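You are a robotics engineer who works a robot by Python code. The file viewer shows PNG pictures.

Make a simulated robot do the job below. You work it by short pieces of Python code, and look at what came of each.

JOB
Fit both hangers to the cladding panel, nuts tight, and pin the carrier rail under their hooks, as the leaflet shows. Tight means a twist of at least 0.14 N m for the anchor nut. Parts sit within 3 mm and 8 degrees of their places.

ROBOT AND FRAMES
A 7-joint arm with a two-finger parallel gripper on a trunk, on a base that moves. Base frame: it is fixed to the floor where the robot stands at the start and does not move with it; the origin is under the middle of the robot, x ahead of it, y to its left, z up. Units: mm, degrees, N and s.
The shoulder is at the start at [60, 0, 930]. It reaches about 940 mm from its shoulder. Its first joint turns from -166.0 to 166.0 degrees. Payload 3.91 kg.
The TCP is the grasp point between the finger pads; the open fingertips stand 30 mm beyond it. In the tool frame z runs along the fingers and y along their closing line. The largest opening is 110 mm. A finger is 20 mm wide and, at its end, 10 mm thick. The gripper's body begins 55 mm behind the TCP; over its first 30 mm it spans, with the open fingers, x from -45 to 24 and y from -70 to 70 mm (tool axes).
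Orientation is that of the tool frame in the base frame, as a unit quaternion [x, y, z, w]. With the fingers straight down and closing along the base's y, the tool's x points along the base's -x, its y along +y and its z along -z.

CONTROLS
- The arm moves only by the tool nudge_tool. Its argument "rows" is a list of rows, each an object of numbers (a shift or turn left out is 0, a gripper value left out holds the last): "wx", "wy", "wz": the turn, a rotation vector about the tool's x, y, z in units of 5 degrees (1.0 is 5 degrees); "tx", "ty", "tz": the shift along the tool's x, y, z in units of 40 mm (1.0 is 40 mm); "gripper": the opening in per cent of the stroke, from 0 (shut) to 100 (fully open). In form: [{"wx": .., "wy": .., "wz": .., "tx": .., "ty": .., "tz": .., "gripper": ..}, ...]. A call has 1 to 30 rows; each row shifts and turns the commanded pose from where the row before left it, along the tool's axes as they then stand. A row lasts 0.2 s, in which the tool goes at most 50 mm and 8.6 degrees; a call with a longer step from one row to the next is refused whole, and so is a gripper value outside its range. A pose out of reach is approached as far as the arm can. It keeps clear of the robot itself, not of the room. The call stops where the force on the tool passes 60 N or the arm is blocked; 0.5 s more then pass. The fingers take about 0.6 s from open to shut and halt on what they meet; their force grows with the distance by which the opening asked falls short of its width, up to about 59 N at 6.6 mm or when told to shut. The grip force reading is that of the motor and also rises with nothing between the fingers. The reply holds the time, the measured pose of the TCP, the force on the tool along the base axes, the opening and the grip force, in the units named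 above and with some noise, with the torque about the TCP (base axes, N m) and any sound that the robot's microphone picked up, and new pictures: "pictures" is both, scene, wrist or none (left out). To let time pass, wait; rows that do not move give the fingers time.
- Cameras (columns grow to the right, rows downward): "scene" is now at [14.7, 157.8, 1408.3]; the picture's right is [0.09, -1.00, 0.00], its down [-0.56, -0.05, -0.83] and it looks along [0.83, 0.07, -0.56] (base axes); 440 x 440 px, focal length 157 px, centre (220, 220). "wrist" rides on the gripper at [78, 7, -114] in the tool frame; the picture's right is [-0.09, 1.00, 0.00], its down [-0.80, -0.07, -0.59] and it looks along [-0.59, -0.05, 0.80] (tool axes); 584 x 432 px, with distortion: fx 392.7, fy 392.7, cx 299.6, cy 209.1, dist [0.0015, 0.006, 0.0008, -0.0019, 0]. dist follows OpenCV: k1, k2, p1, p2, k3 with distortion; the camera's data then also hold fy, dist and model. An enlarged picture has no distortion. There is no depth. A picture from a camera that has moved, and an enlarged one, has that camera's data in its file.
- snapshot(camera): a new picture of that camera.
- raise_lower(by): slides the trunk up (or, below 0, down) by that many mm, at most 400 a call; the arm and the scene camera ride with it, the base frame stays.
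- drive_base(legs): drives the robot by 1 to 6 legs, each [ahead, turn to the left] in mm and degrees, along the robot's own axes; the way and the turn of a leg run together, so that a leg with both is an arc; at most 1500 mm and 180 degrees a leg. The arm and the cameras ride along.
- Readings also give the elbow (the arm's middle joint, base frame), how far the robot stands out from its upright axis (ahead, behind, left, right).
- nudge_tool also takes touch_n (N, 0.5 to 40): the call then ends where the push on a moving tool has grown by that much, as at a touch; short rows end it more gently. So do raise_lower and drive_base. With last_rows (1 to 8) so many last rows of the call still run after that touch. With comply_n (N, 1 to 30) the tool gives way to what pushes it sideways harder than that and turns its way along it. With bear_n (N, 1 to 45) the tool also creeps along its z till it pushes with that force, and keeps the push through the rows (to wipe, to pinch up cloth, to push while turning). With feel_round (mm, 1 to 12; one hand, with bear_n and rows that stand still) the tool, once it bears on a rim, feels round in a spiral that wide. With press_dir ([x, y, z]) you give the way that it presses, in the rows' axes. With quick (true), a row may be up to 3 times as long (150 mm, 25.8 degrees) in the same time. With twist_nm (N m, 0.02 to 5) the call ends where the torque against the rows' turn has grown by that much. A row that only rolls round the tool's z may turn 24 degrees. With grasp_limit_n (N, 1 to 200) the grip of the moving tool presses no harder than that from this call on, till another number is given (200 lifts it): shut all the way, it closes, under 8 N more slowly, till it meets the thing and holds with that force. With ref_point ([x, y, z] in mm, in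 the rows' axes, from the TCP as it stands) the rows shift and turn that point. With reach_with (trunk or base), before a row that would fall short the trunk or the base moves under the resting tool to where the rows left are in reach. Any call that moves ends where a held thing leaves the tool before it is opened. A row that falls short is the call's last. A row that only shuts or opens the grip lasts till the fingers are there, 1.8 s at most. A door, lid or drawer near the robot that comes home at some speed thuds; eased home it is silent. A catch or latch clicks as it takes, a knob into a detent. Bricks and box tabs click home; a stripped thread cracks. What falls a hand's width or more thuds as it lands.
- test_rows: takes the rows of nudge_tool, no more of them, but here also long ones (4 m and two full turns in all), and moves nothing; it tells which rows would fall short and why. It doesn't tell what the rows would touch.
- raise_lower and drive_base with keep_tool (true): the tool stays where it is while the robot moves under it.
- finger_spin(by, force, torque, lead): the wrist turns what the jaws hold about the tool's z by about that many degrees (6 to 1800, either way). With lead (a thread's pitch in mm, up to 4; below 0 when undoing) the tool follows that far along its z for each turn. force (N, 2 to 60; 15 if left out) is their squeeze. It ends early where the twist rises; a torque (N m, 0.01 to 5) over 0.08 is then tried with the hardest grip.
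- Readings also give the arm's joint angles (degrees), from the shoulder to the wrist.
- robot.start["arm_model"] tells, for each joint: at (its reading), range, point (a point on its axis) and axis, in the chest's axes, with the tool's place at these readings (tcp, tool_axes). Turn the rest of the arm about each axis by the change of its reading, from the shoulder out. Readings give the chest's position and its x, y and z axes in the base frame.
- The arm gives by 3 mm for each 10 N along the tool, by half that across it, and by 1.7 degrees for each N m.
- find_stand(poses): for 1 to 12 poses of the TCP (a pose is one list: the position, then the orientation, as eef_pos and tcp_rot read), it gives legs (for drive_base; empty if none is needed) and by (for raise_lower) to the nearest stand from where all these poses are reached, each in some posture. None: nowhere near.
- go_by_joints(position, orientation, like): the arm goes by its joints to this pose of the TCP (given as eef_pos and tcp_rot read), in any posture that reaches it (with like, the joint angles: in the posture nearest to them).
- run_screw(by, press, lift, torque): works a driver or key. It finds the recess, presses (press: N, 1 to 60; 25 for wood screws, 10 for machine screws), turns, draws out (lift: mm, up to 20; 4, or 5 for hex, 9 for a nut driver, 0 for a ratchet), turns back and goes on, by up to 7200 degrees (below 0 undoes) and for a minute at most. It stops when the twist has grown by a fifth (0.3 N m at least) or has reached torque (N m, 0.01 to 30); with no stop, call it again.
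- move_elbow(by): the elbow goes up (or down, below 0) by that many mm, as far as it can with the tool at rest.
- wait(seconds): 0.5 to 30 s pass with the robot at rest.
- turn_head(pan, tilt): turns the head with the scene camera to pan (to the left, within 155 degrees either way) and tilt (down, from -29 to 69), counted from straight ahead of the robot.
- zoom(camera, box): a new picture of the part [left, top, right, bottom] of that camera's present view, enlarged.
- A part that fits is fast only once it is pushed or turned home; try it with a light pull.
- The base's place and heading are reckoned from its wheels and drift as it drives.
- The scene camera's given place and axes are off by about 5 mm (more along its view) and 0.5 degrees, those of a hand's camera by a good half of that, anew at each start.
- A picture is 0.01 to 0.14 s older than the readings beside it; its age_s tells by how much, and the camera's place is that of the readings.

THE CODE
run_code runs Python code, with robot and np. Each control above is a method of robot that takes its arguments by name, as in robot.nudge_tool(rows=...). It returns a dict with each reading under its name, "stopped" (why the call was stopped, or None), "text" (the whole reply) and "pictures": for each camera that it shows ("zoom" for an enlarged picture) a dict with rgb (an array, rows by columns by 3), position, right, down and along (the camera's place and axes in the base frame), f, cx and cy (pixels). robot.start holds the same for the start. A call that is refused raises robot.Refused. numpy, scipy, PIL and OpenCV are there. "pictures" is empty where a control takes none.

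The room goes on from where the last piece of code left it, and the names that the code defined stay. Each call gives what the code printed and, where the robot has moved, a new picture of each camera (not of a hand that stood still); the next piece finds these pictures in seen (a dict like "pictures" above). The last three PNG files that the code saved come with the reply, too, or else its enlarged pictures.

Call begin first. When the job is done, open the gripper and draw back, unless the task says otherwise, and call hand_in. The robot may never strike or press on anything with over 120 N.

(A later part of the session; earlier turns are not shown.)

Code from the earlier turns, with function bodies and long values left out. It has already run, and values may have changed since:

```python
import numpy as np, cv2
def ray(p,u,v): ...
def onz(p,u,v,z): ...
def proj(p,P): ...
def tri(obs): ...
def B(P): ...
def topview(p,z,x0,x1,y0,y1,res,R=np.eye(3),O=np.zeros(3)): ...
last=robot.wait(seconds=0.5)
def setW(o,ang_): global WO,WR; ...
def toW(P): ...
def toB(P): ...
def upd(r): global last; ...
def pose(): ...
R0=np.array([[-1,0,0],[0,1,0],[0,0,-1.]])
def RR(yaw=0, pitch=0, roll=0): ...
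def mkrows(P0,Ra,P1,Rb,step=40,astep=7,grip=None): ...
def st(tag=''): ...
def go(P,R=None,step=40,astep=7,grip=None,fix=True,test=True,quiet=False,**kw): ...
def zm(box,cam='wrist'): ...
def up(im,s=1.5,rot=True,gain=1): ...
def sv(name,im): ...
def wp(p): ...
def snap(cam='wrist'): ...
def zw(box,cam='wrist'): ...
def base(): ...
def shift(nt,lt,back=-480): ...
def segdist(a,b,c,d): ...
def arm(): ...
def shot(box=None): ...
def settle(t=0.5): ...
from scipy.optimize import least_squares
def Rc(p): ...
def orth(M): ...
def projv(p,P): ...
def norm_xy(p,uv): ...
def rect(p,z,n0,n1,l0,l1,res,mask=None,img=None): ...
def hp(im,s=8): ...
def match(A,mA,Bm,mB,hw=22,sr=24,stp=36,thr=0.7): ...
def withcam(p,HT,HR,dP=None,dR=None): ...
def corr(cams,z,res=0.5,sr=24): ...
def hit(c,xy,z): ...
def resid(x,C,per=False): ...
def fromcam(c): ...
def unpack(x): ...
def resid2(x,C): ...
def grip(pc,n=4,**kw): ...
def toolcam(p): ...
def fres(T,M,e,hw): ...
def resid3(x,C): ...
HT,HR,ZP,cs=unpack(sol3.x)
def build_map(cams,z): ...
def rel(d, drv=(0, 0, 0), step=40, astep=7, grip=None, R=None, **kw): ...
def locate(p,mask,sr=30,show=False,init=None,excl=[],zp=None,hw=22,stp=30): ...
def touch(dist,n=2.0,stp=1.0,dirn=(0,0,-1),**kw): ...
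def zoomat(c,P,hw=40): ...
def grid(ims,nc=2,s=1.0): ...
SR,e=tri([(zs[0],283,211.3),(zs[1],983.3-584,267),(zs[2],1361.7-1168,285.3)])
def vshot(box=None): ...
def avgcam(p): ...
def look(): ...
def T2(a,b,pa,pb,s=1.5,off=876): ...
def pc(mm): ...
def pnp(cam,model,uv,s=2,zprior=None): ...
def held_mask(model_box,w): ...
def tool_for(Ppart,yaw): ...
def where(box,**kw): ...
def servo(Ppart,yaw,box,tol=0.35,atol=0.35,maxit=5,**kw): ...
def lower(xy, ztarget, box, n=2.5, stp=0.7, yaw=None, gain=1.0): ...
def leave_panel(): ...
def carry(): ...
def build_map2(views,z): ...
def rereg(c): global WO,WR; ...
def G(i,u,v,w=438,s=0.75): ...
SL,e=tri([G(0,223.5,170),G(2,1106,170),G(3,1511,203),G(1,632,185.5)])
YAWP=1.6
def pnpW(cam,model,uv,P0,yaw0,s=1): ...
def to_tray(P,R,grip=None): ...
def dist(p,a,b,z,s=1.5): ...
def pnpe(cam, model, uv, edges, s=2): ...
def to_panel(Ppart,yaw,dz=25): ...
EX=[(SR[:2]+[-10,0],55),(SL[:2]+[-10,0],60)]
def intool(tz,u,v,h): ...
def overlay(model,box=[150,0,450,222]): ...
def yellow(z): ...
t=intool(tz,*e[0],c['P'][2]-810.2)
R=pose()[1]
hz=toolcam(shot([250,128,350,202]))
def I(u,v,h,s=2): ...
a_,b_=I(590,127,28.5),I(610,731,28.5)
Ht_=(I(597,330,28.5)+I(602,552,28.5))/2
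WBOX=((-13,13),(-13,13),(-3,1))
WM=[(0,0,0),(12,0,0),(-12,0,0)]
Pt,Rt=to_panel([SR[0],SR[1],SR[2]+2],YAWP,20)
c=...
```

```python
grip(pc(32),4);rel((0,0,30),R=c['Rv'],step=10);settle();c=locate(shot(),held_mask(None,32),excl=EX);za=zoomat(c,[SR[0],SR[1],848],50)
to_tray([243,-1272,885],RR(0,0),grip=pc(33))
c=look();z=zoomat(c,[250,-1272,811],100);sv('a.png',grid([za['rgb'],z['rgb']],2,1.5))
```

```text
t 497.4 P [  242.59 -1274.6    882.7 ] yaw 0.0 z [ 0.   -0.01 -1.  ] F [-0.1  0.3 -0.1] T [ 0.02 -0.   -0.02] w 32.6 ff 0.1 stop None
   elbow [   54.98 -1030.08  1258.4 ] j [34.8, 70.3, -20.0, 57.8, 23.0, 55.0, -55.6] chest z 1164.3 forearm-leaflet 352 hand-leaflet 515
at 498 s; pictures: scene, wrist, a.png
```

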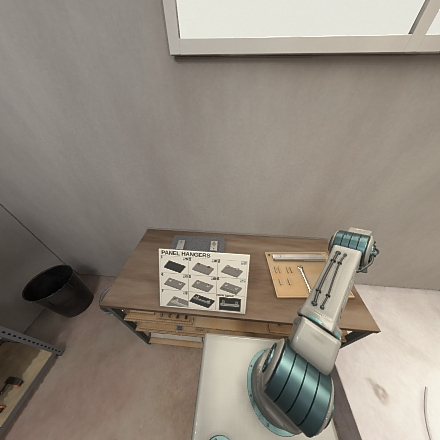

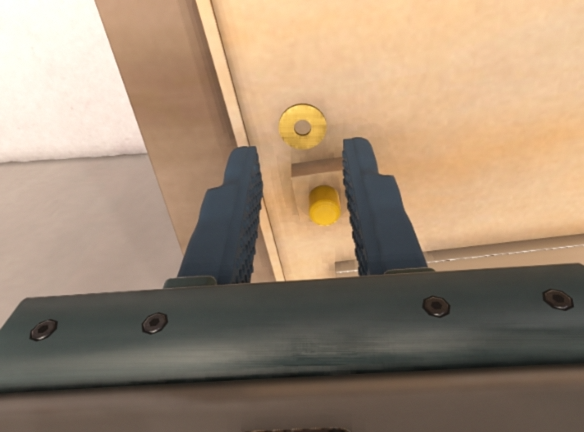

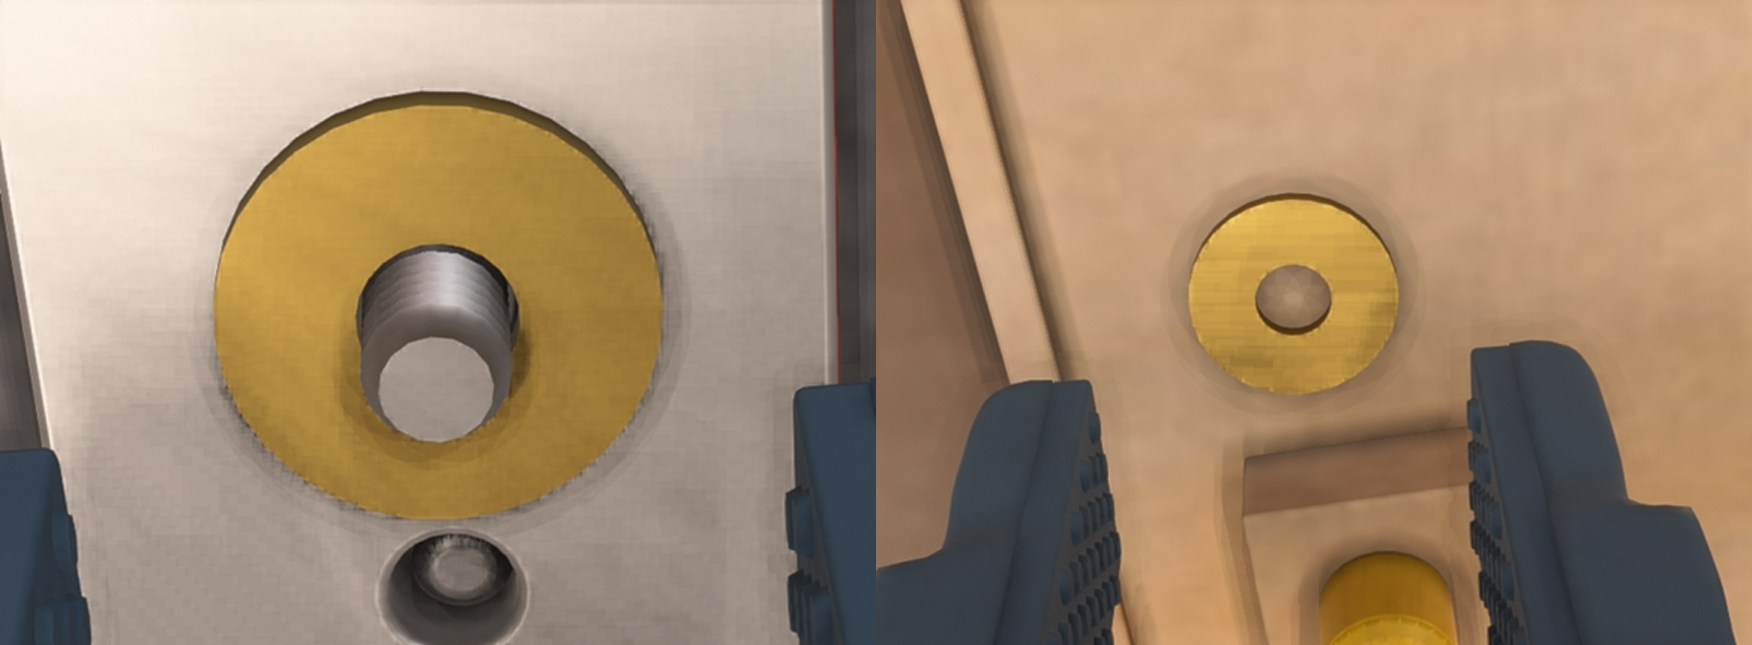

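```python
def Z(u,v,h): return onz(z,(u-876)/1.5,v/1.5,h)
W2=Z(1293.5,299.5,811);print(W2,'rim',Z(1057,370,809),Z(1020,190,809),'block',Z(1245,457,809),Z(1465,428,809))
go([W2[0]-1,W2[1],847],RR(4,0),step=12,fix=False,grip=pc(31))
c=look();z=zoomat(c,W2,50);z['rgb'][400:]=0
e=yellow(z);print(e);tz=toolcam(z);t=intool(tz,*e[0],c['P'][2]-810.2);print(t)
sv('a.png',z['rgb'])
```

```text
[  246.27 -1273.96   811.  ] rim [  253.76 -1302.56   809.  ] [  231.61 -1303.02   809.  ] block [  267.39 -1281.63   809.  ] [  265.66 -1254.8    809.  ]
 t 499.3 P [  246.64 -1271.95   846.8 ] yaw 3.8 z [-0.01  0.   -1.  ] F [1.  0.6 0.5] T [-0.02 -0.02  0.02] w 31.2 ff 0.0 stop None
((311.7737121582031, 213.5740203857422), (304.1075744628906, 332.90618896484375), 88.56464385986328)
[-0.04 -0.38 36.54]
at 500 s; pictures: scene, wrist, a.png
```

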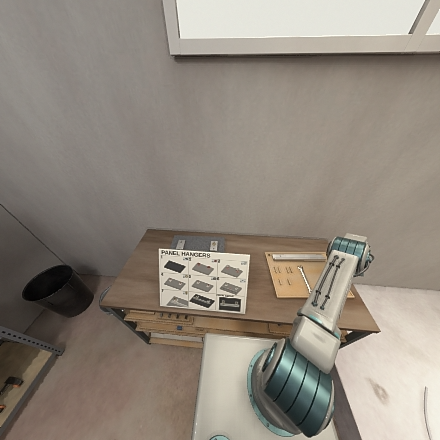

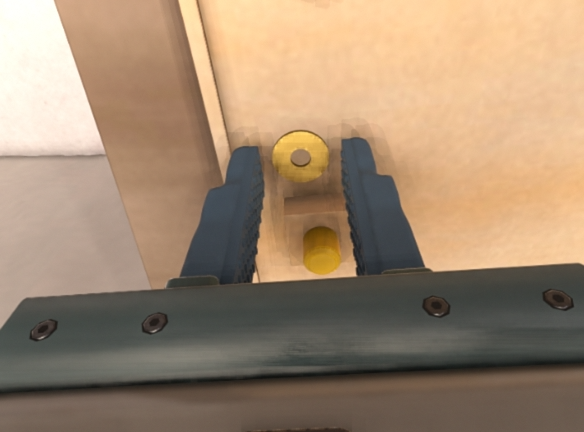

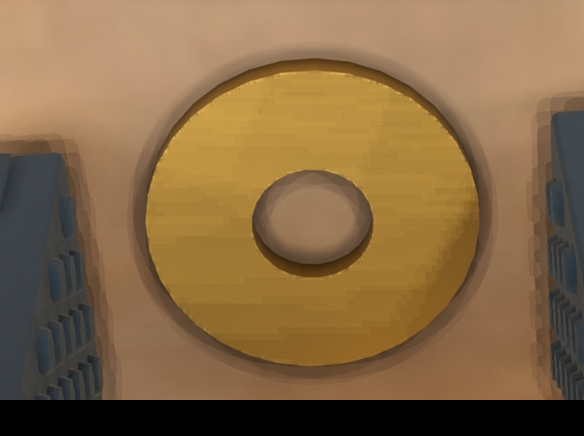

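```python
print(touch(10,2,0.5));settle();st()
if pose()[0][2]<840.5:
    rel((0,0,-0.5));st()
    grip(0,6,grasp_limit_n=20);st()
    rel((0,0,12),step=4);settle();st()
hz=toolcam(shot([250,128,350,202]));sv('a.png',up(hz['rgb'],2,False))
```

```text
True
 t 504.5 P [  247.48 -1272.5    839.1 ] yaw 3.6 z [-0.01  0.   -1.  ] F [-0.5  0.2  0.8] T [ 0.01  0.02 -0.04] w 31.1 ff 0.0 stop None
 t 504.8 P [  247.48 -1272.5    839.1 ] yaw 3.6 z [-0.01  0.   -1.  ] F [-0.6  0.2  0.3] T [-0.03 -0.   -0.07] w 31.1 ff 0.0 stop None
 t 507.4 P [  247.4  -1273.08   839.1 ] yaw 3.6 z [-0.01  0.   -1.  ] F [-0.4  0.1  1. ] T [-0.   -0.02  0.01] w 21.7 ff 16.6 stop None
 t 508.9 P [  246.42 -1273.19   850.5 ] yaw 3.6 z [-0.01  0.   -1.  ] F [-0.1  0.   0.1] T [0.01 0.01 0.01] w 21.6 ff 17.3 stop None
at 509 s; pictures: scene, wrist, a.png
```

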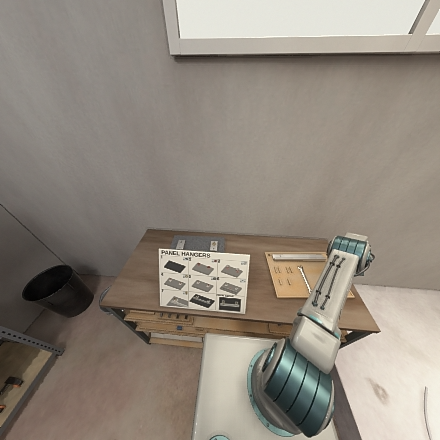

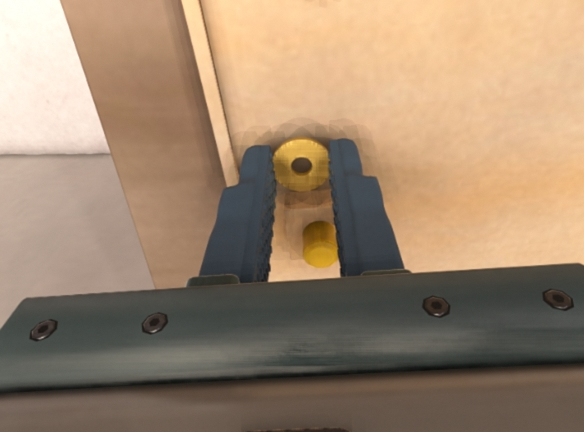

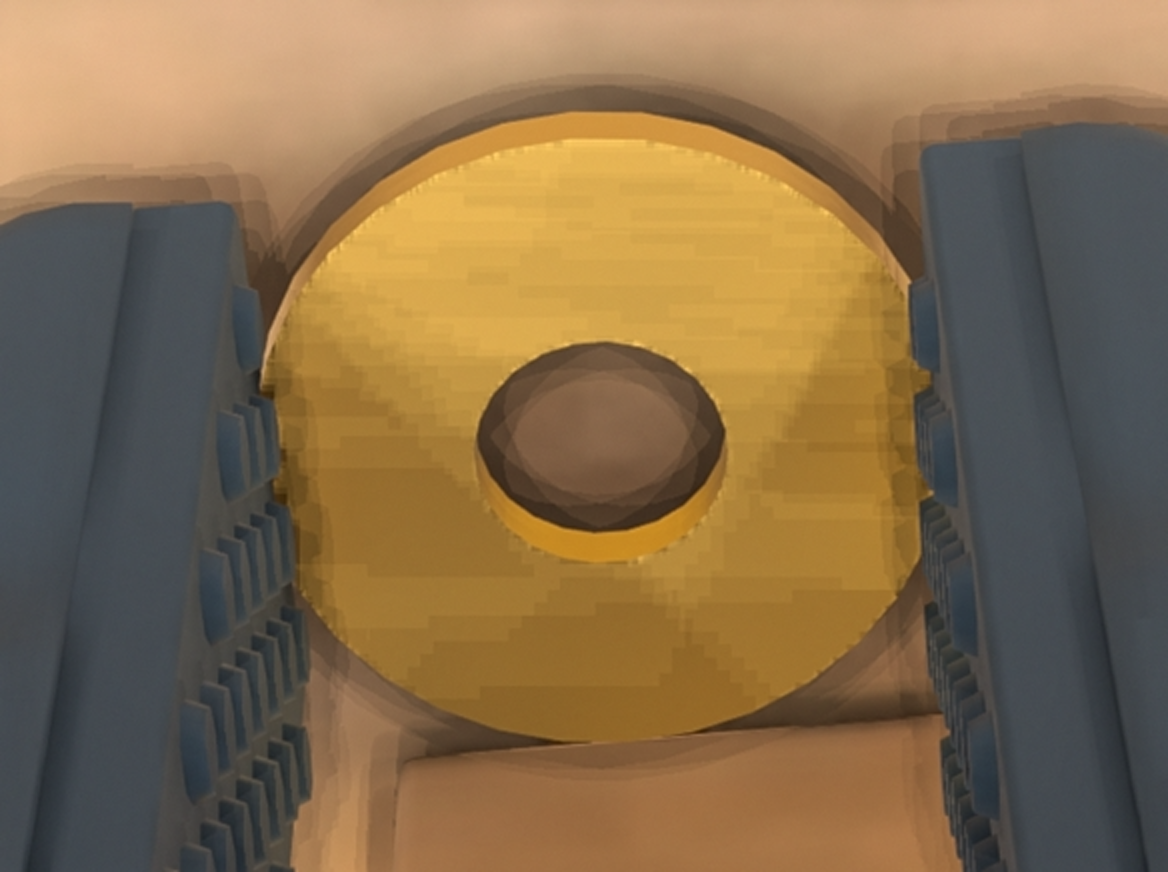

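```python
Ht_=(I(598,341,28.5)+I(603,563,28.5))/2;Ht_[1]=I(601,452,28.5)[1];HR_=R0.copy();print(Ht_)
rel((0,0,50),step=15);carry();shift(-298,-600)
def refind(box,l=-480):
    go([300,l,1180],RR(0,0),fix=False,quiet=True);go([330,l,980],RR(0,0),fix=False,quiet=True)
    c=where(box,sr=50);print(c['n'],c['rms']);rereg(c)
refind(WBOX,-450)
Pt,Rt=tool_for([SL[0],SL[1],SL[2]+22],YAWP);go(Pt+[-10,0,50],Rt,fix=False,quiet=True);go(Pt,Rt,fix=False,step=20);arm()
c=servo([SL[0],SL[1],SL[2]+2+2],YAWP,WBOX,tol=0.4,atol=0.7)
sv('b.png',overlay(WM,[250,128,350,202]))
```

```text
[-0.3  -0.02 28.5 ]
base [-300.1 -603.    -0.5] None [452.0, 258.0, 258.0, 258.0]
124 0.025352590663970886
rereg shift [ 3.55 -4.22  1.73] yaw -0.33 base [-297.2 -603.6   -0.8]
 t 534.4 P [ 395.03 -341.58  905.7 ] yaw 1.3 z [ 0.  0. -1.] F [-0.7  0.4  0.3] T [ 0.02 -0.03 -0.03] w 21.4 ff 17.3 stop None
   elbow [ 100.81 -460.65 1262.7 ] j [-24.4, 68.5, -3.1, 53.1, 3.2, 58.3, 19.6] chest z 1157.4 forearm-leaflet 160 hand-leaflet 235
servo it 3 part [ 395.63 -339.72  859.1 ] err [0.19 0.32 0.23] rot [ 0.13 -0.41 -0.22] n 60 F [-0.03  0.27 -0.01]
at 539 s; pictures: scene, wrist, b.png
```

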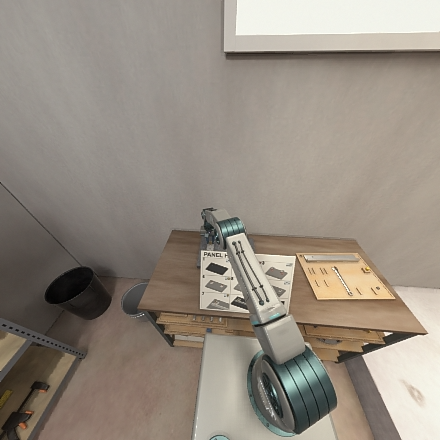

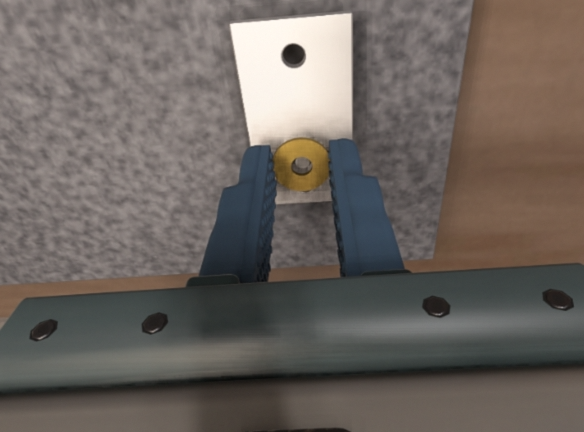

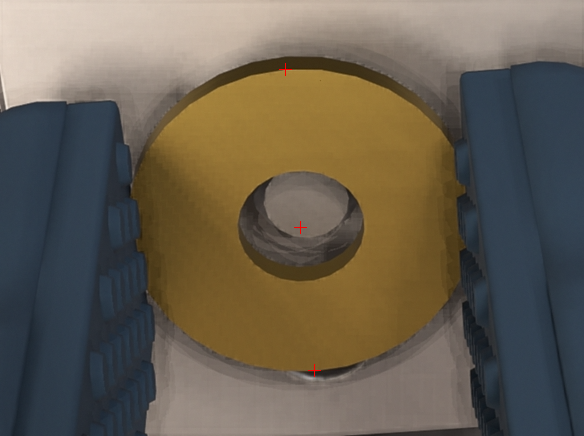

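```python
for zt,n in ((855,3),(851,4),(846,4)):
    ok,c=lower(SL[:2],zt,WBOX,n=n,stp=0.5,gain=0.7)
    if not ok: break
if c['Ppart'][2]<849:
    grip(pc(32),4);rel((0,0,30),R=c['Rv'],step=10);settle();c=locate(shot(),held_mask(None,32),excl=EX);za=zoomat(c,[SL[0],SL[1],848],50)
    to_tray([350,-922,885],RR(0,0),grip=pc(30))
    c=look();z=zoomat(c,[362,-924,815],70);sv('a.png',grid([za['rgb'],z['rgb']],2,1.5))
```

```text
lower True part [ 395.92 -339.89  853.97] exy [ 0.1  -0.49] rot [-0.12  0.4   1.81] F [ 0.1  0.4 -0. ]
lower True part [ 396.2  -339.49  852.42] exy [ 0.38 -0.09] rot [-0.09  0.36  1.82] F [ 0.2  0.1 -0.3]
lower False part [ 396.42 -339.44  847.93] exy [ 0.6  -0.04] rot [-0.07  0.26  1.79] F [-0.6 -0.5  0.6]
 t 559.7 P [ 350.41 -924.11  884.2 ] yaw 0.1 z [ 0.01 -0.   -1.  ] F [-0.1  0.6  0.2] T [ 0.03 -0.06 -0.02] w 30.4 ff 0.1 stop None
   elbow [  92.9  -757.92 1264.  ] j [23.3, 68.3, -10.1, 58.4, 11.7, 53.8, -34.5] chest z 1157.9 forearm-leaflet 157 hand-leaflet 247
at 560 s; pictures: scene, wrist, a.png
```

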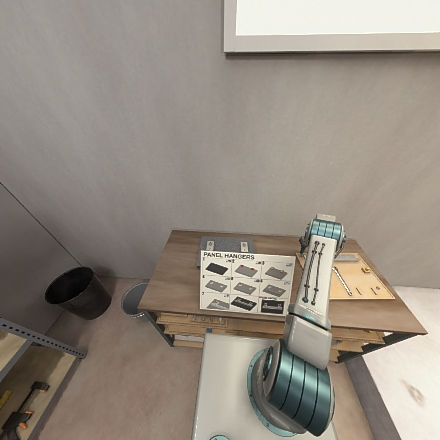

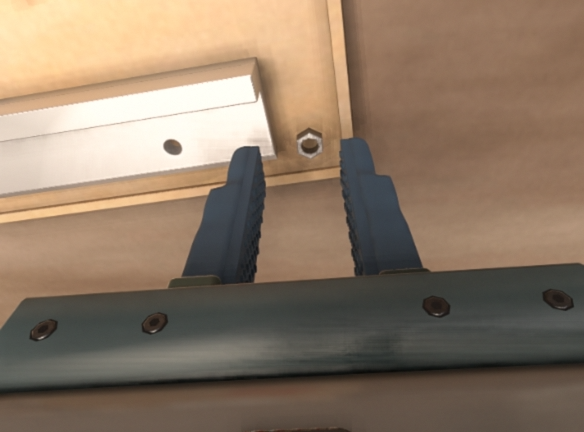

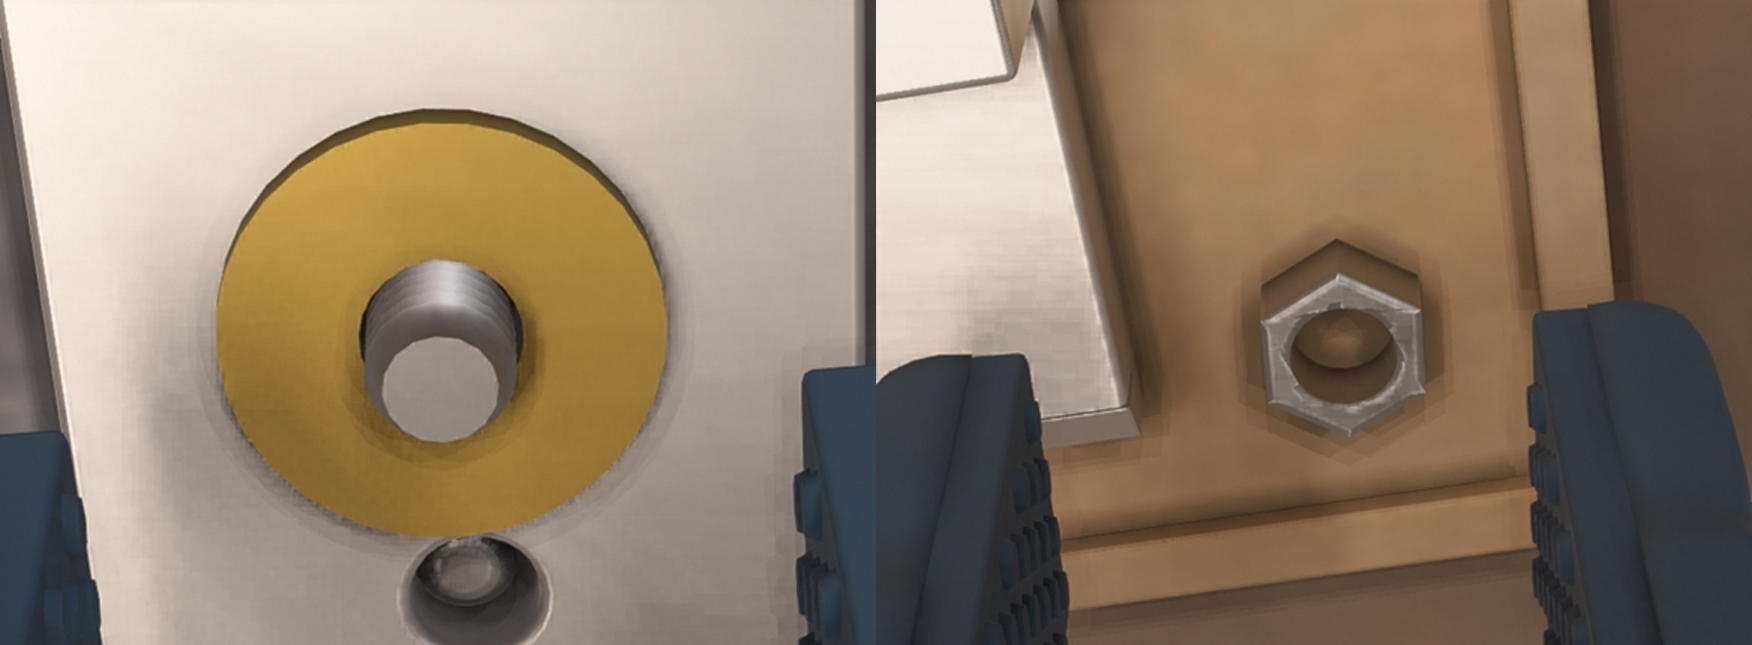

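```python
na=zoomat(c,[362,-930,815],90)
go([352,-945,885],RR(75,0),fix=False);arm()
c2=look();nb=zoomat(c2,[362,-930,815],90)
sv('a.png',grid([na['rgb'],nb['rgb']],2,1.5))
```

```text
t 562.8 P [ 351.46 -942.13  883.2 ] yaw 74.9 z [ 0.    0.01 -1.  ] F [0.  0.2 0.1] T [0.01 0.01 0.  ] w 30.4 ff 0.1 stop None
   elbow [  75.98 -795.6  1255.3 ] j [31.7, 70.1, 5.6, 53.8, -6.1, 56.4, -102.1] chest z 1157.8 forearm-leaflet 165 hand-leaflet 261
at 563 s; pictures: scene, wrist, a.png
```

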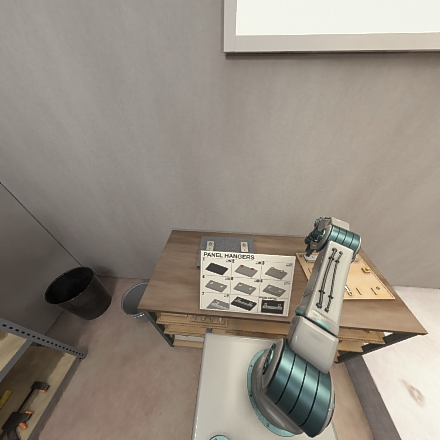

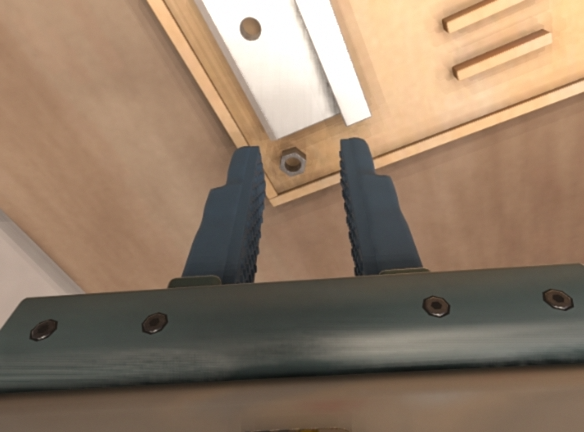

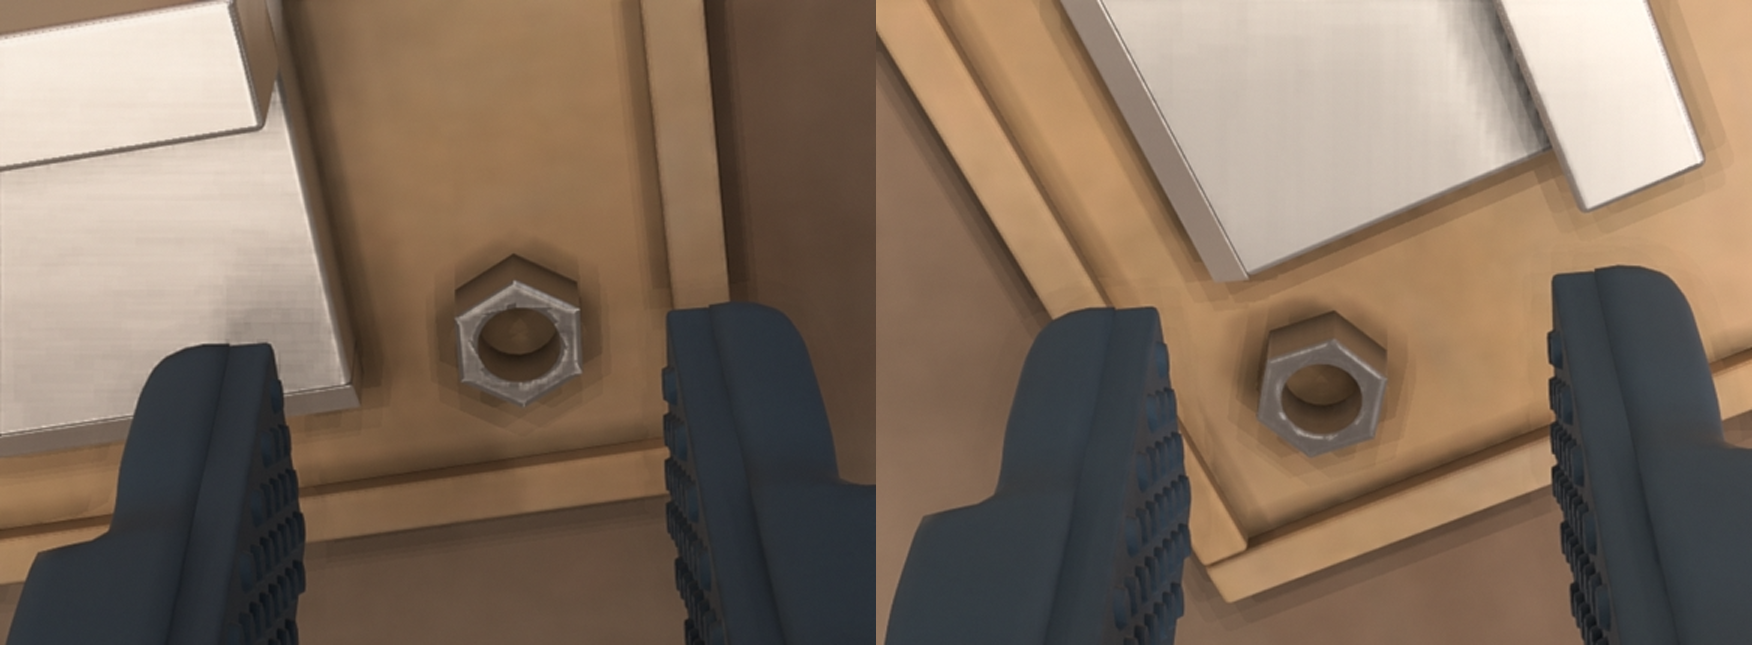

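```python
a,b=na,nb
for nm,pa,pb in [('nut',(519.5,344.5),(1321.5,398)),('flange',(349,383),(1249,275)),('lip',(358,405),(1217,282)),('up1',(262,127),(1587,210)),('up2',(231,2),(1703,162))]:
    print(nm,T2(a,b,pa,pb))
N1=T2(a,b,(519.5,344.5),(1321.5,398))[0]
hexa=np.array([onz(a,u/1.5,v/1.5,N1[2]) for u,v in[(514,282),(579,308),(582,373),(525,406),(461,381),(457,319)]])
def hexang(h):
    d=h-h.mean(0);return np.degrees(np.angle(np.mean(np.exp(6j*np.arctan2(d[:,1],d[:,0])))))/6,np.linalg.norm(d,axis=1).mean()
print(hexang(hexa),hexa.mean(0))
for h in (4,5,6,6.5,7,8): print(h,onz(a,514/1.5,254/1.5,N1[2]-h)-hexa[0])
zf=N1[2]-6.5
for h in (2,3,4,5): print('rim',h,onz(a,500/1.5,472/1.5,zf+h)[0],onz(a,500/1.5,460/1.5,zf)[0])
print('back rim',onz(a,310/1.5,482/1.5,zf),onz(a,660/1.5,438/1.5,zf),'left rim',onz(a,640/1.5,10/1.5,zf+3),onz(a,670/1.5,300/1.5,zf+3))
```

```text
nut (array([ 364.35, -921.8 ,  815.24]), [0.24, 0.24])
flange (array([ 365.31, -939.65,  819.02]), [0.21, 0.21])
lip (array([ 369.04, -939.23,  817.17]), [0.17, 0.17])
up1 (array([ 331.13, -942.26,  834.8 ]), [0.35, 0.35])
up2 (array([ 320.28, -943.18,  834.83]), [0.3, 0.3])
(np.float64(-0.02613126662829582), np.float64(7.33201651281606)) [ 364.71 -921.69  815.24]
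4 [-1.21  0.16 -4.  ]
5 [-0.75  0.15 -5.  ]
6 [-0.28  0.14 -6.  ]
6.5 [-0.04  0.13 -6.5 ]
7 [ 0.19  0.12 -7.  ]
8 [ 0.66  0.11 -8.  ]
rim 2 382.6727003378104 382.31895148371717
rim 3 382.06148535440707 382.31895148371717
rim 4 381.45027037100385 382.31895148371717
rim 5 380.8390553876005 382.31895148371717
back rim [ 383.35 -946.78  808.74] [ 381.01 -906.95  808.74] left rim [ 331.93 -907.79  811.74] [ 362.6  -905.66  811.74]
at 563 s; pictures: none, as the robot has not moved
```

```python
N1=np.array([364.6,-921.7,815.2])
go([N1[0],N1[1],868],RR(60,0),fix=False,grip=pc(18),step=10)
go([N1[0],N1[1],853],RR(60,0),step=8);arm()
NB=[250,120,350,194]
hz=toolcam(shot(NB));sv('a.png',up(hz['rgb'],2,False))
```

```text
t 564.3 P [ 366.74 -919.75  867.8 ] yaw 60.1 z [ 0. -0. -1.] F [-0.   0.3 -0.1] T [-0.01  0.01 -0.02] w 18.4 ff 0.0 stop None
 t 566.0 P [ 364.26 -921.99  853.6 ] yaw 59.9 z [-0.  0. -1.] F [ 0.3  0.7 -0.4] T [0.03 0.   0.01] w 18.4 ff 0.0 stop None
   elbow [  91.81 -784.89 1229.8 ] j [28.4, 73.4, 2.6, 52.2, -3.1, 54.7, -86.4] chest z 1157.8 forearm-leaflet 139 hand-leaflet 258
at 566 s; pictures: scene, wrist, a.png
```

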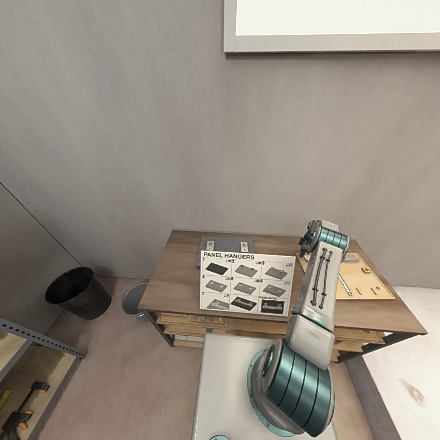

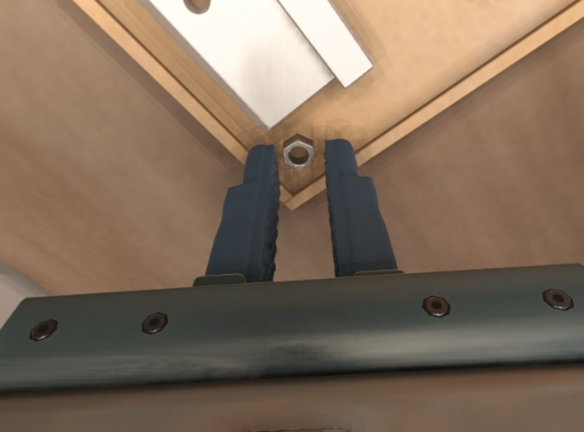

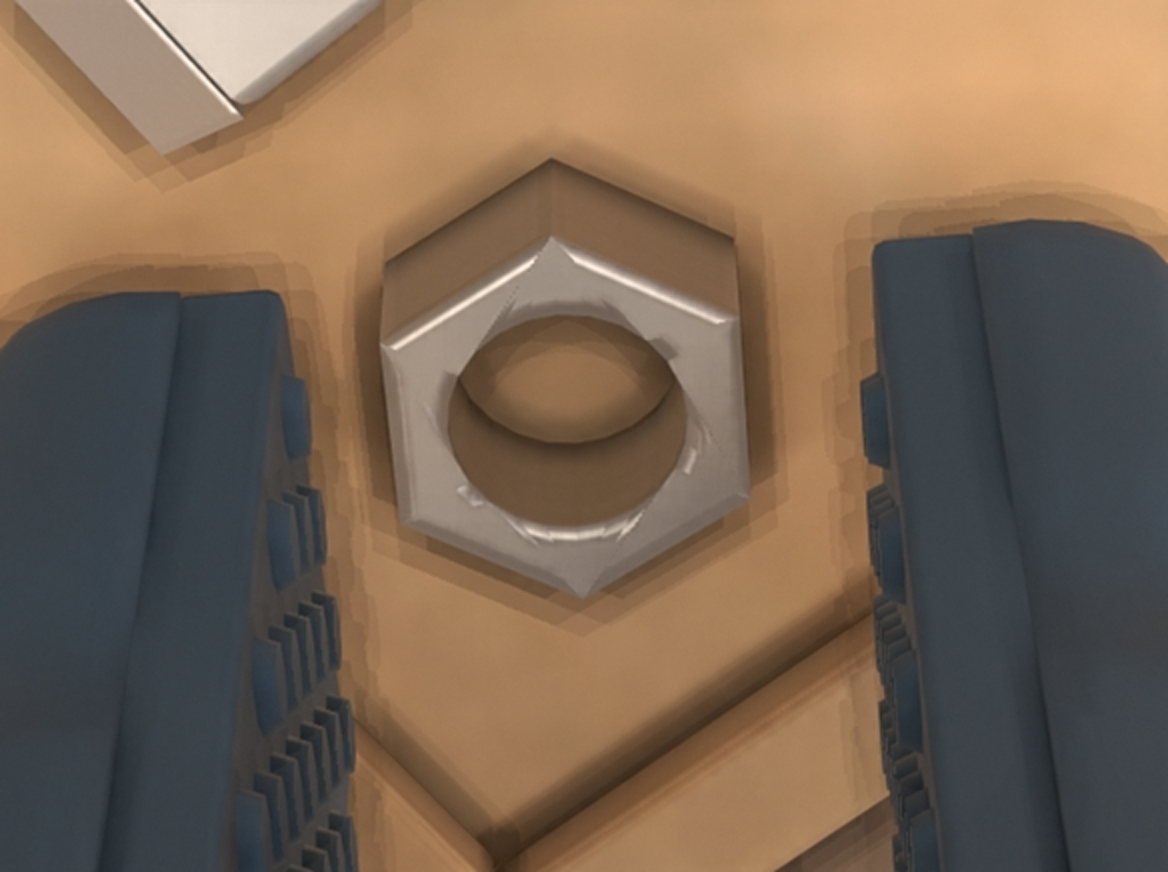

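```python
def nutfit(uv,h=None,s=2):
    # six top corners, in order from the near one, clockwise in the picture
    uv=(np.array(uv,float)+0.5)/s-0.5
    def f(x):
        an=np.radians(x[3]+60*np.arange(6));m=np.stack([x[0]+7.5*np.cos(an),x[1]+7.5*np.sin(an),np.full(6,x[2])],1)
        return (projv(hz,m)-uv).ravel()
    s_=least_squares(f,[0,0,30,0]);print('nut in tool (free depth)',s_.x,np.abs(s_.fun).max().round(2))
    if h is not None:
        P=np.array([intool(hz,u,v,h) for u,v in uv]);print('at depth',h,P.mean(0),hexang(P));return P.mean(0)
    return s_.x[:3]
t=nutfit([(552,236),(740,319),(750,498),(584,599),(400,525),(380,345)],853.6-815.2)
print('rail lip',I(164,154,853.6-817.2),'flange',I(241,106,853.6-819))
R=pose()[1];rel(R@np.array([t[0],t[1],5.0]),step=2)
print(touch(10,1.5,0.4));settle();st()
hz=toolcam(shot(NB));sv('a.png',up(hz['rgb'],2,False))
```

```text
nut in tool (free depth) [-1.12 -1.25 39.    0.5 ] 0.94
at depth 38.39999999999998 [-0.79 -1.22 38.4 ] (np.float64(0.45617011969448323), np.float64(7.468387596597562))
rail lip [ 11.98 -14.08  36.4 ] flange [ 14.34 -10.99  34.6 ]
True
 t 570.8 P [ 365.42 -921.51  843.2 ] yaw 59.9 z [-0.  0. -1.] F [-0.1 -0.   0.6] T [-0.   -0.02  0.03] w 18.3 ff 0.0 stop None
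at 571 s; pictures: scene, wrist, a.png
```

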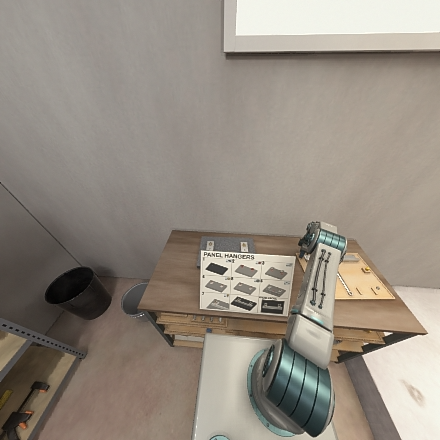

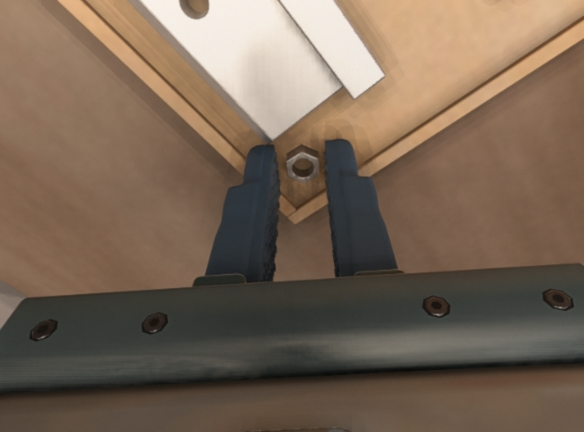

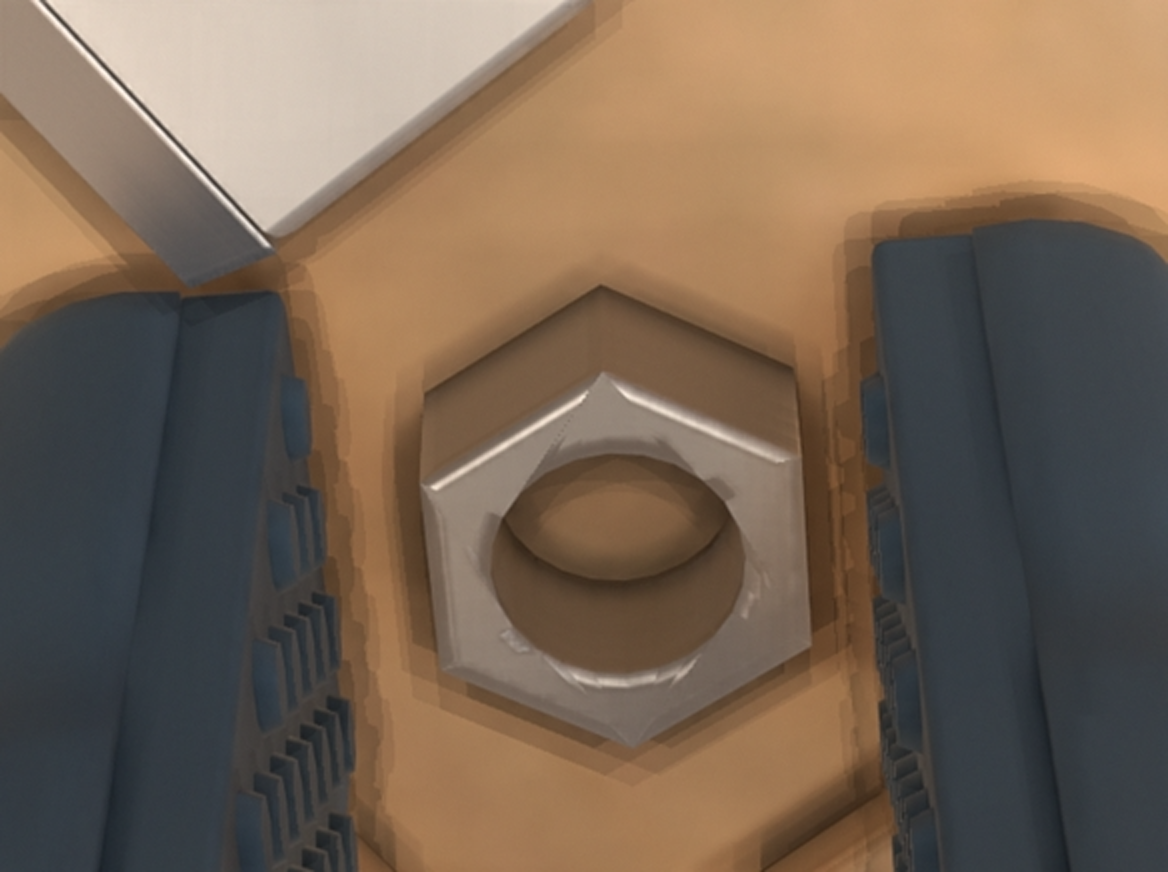

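```python
nutfit([(604,372),(802,458),(812,646),(634,749),(441,671),(420,486)],843.2-815.2)
grip(0,6,grasp_limit_n=20);st()
rel((0,0,14),step=3);settle();st()
hz=toolcam(shot(NB));sv('a.png',up(hz['rgb'],1.5,False))
```

```text
nut in tool (free depth) [-0.62  0.56 27.62  0.57] 0.94
at depth 28.0 [-0.84  0.54 28.  ] (np.float64(0.5516375963612209), np.float64(7.519415035461204))
 t 572.6 P [ 365.64 -921.56  843.3 ] yaw 59.9 z [-0.  0. -1.] F [-0.  -0.1  0.7] T [ 0.04 -0.02  0.01] w 12.3 ff 16.5 stop None
 t 574.4 P [ 366.03 -920.46  856.1 ] yaw 59.9 z [-0.  0. -1.] F [0.1 0.  0.1] T [-0.03  0.01  0.02] w 12.3 ff 16.0 stop None
at 574 s; pictures: scene, wrist, a.png
```

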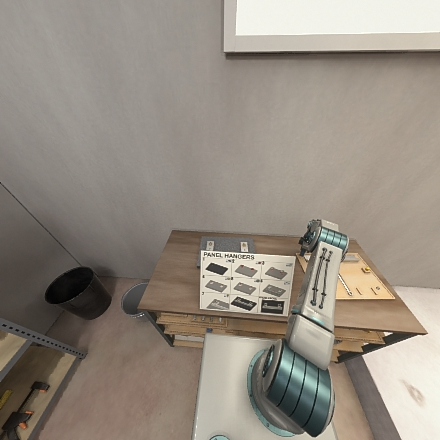

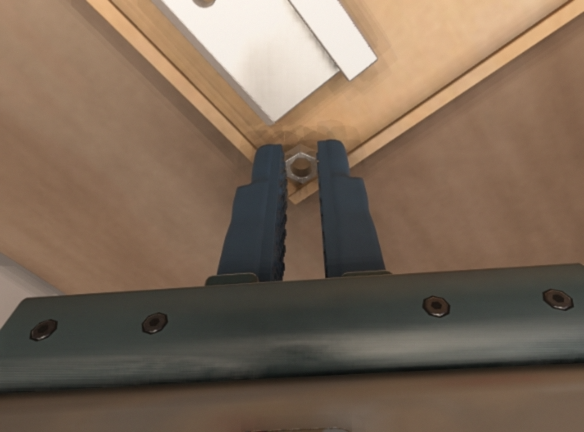

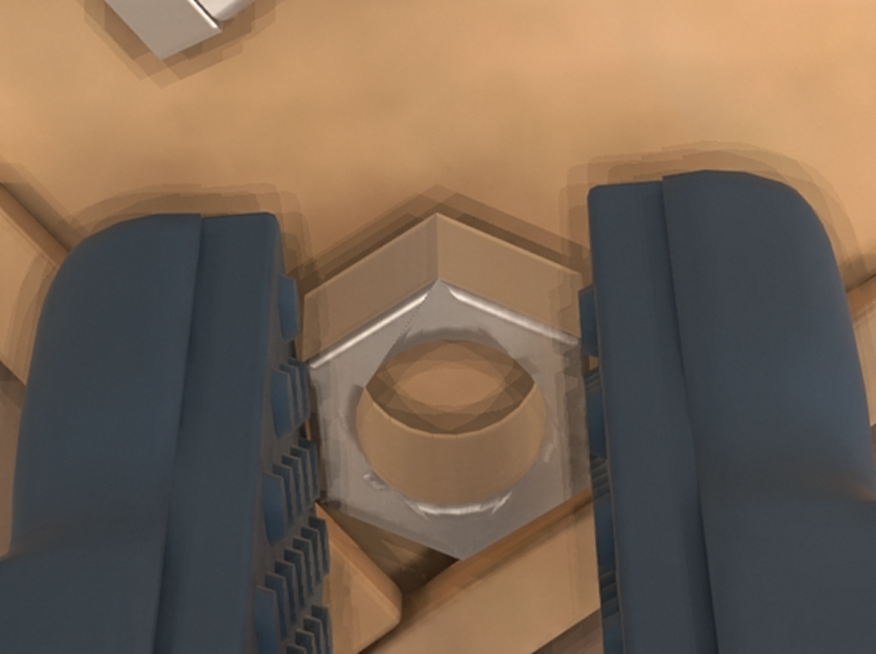

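```python
HR_=R0.copy();Ht_=np.array([-0.7,0,27.8]);NBOX=((-8,8),(-8,8),(-7,1))
rel((0,0,50),step=15)
P,R=pose();go([330,P[1],1000],RR(30,0),fix=False,quiet=True);go([300,-880,1170],RR(0,0),fix=False,quiet=True)
go([330,-450,1170],RR(0,0),fix=False,quiet=True);go([370,-450,900],RR(0,0),fix=False,quiet=True);arm()
c=servo([370,-450,ZP+6.5+4],0,NBOX,tol=1.5,atol=0.4)
print(touch(10,1.5,0.4));c=where(NBOX);print(c['Ppart'],c['Pv'])
grip(pc(20),4);rel((0,0,20),step=10,R=c['Rv'])
hz=toolcam(shot([250,100,350,174]));sv('a.png',hz['rgb'])
```

```text
elbow [  94.74 -507.82 1319.5 ] j [-17.1, 59.6, -4.0, 73.6, 4.4, 47.1, 11.3] chest z 1157.7 forearm-leaflet 171 hand-leaflet 210
servo it 1 part [ 370.16 -449.25  840.55] err [-0.16 -0.75 -0.35] rot [-0.08 -0.19 -0.08] n 41 F [ 0.19 -0.15  0.09]
True
[ 369.85 -449.89  836.2 ] [ 369.23 -449.94  864.  ]
at 590 s; pictures: scene, wrist, a.png
```

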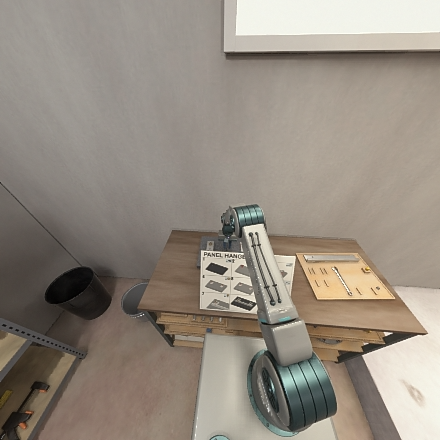

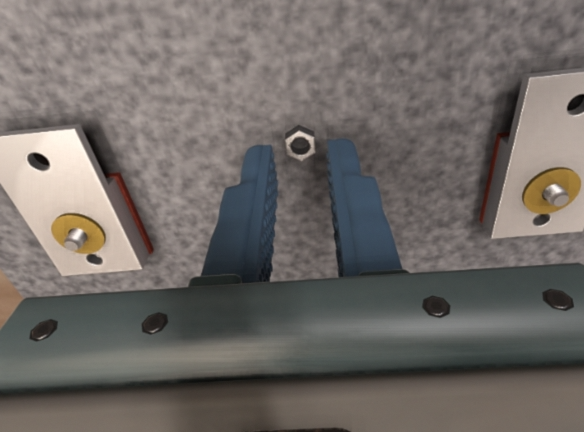

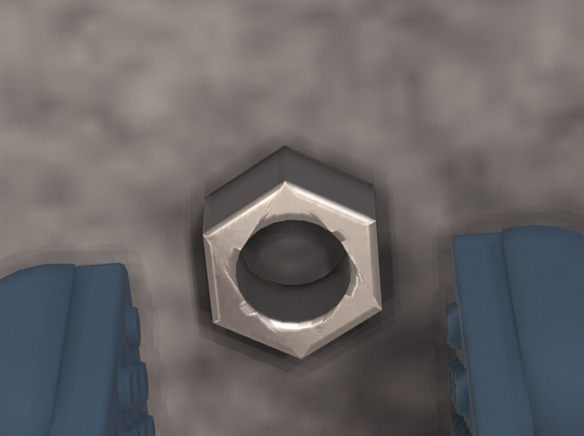

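```python
NP=np.array([369.85,-449.9,836.2]);EX=EX[:2]+[(NP[:2],22)]
leave_panel();carry();shift(-298,-450)
refind(None,-450)
go([385,-450,900],RR(0,0),fix=False,quiet=True);arm()
def roll(deg,dz=0,stp=15,**kw):
    N=int(np.ceil(abs(deg)/stp));upd(robot.nudge_tool(rows=[dict(wz=deg/N/5,tz=dz/N/40)]*N,**kw))
rl=[]
for d in (0,-60,-60,60,60,60,60,-60,-60):
    if d: roll(d)
    c=where(None);rl.append(c);print(d,c['Pv'],c['P'],'z',c['Rv'][:,2].round(4)*1000,c['n'],last['joint angles'])
```

```text
base [-289.  -448.8   -0.1] None [459.0, 251.0, 258.0, 258.0]
128 0.021750732899135983
rereg shift [-0.37  1.24  1.7 ] yaw 0.13 base [-289.1 -449.     0. ]
   elbow [ 109.97 -437.28 1324.2 ] j [-2.8, 58.3, -5.0, 77.0, 6.3, 45.1, -4.1] chest z 1159.4 forearm-leaflet 181 hand-leaflet 223
0 [ 382.81 -449.47  901.14] [ 382.65 -448.62  900.3 ] z [   -3.      3.9 -1000. ] 58 [-2.8, 58.1, -5.0, 77.3, 6.3, 44.9, -4.2]
-60 [ 383.17 -447.59  902.04] [ 382.78 -447.82  901.4 ] z [   -3.1    -1.1 -1000. ] 97 [5.2, 58.4, 8.8, 77.0, -10.6, 45.6, -53.3]
-60 [ 383.45 -448.23  902.49] [ 383.18 -448.28  901.8 ] z [   -1.1     2.  -1000. ] 106 [13.2, 60.2, 22.3, 77.0, -26.3, 47.9, -103.6]
60 [ 383.8  -447.61  901.58] [ 384.52 -447.43  902.2 ] z [    1.     3. -1000.] 96 [5.6, 58.4, 9.2, 77.1, -10.8, 45.3, -53.0]
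60 [ 384.56 -447.79  902.42] [ 385.05 -447.73  902.7 ] z [   -4.2     3.5 -1000. ] 55 [-3.3, 58.3, -5.7, 76.8, 7.1, 45.3, -4.8]
60 [ 384.37 -447.97  902.32] [ 384.62 -448.41  902.2 ] z [   -6.      5.2 -1000. ] 122 [-11.0, 59.8, -18.8, 76.6, 22.6, 47.6, 45.5]
60 [ 384.6  -447.85  902.16] [ 383.17 -448.13  902.6 ] z [   -2.      1.8 -1000. ] 106 [-18.0, 62.6, -31.2, 76.7, 36.5, 50.8, 97.3]
-60 [ 384.81 -447.92  901.66] [ 383.95 -448.12  901.7 ] z [   -3.4     2.8 -1000. ] 122 [-10.7, 59.7, -18.1, 76.7, 21.7, 47.2, 46.1]
-60 [ 384.33 -448.23  901.8 ] [ 383.57 -448.59  901.5 ] z [   -5.2    -0.2 -1000. ] 54 [-3.3, 58.3, -5.6, 76.8, 6.6, 45.3, -4.3]
at 626 s; pictures: scene, wrist
```

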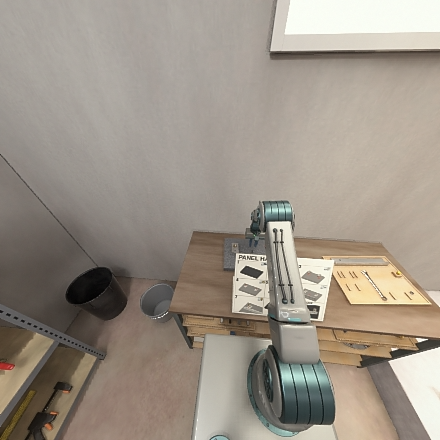

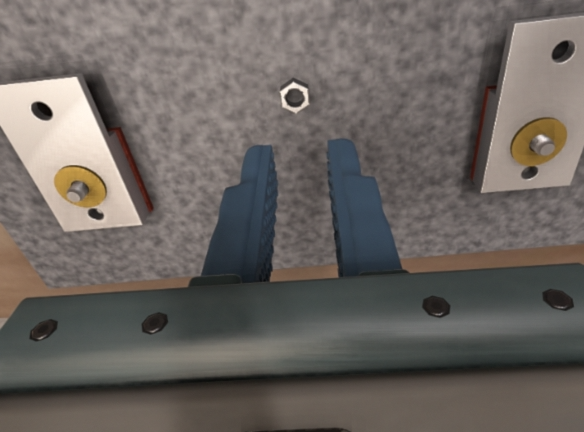

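```python
go([372,-450,885],RR(0,0),fix=False,quiet=True)
c=where(None);z=zoomat(c,NP,45);sv('a.png',up(z['rgb'],2,False))
```

```text
at 628 s; pictures: scene, wrist, a.png
```

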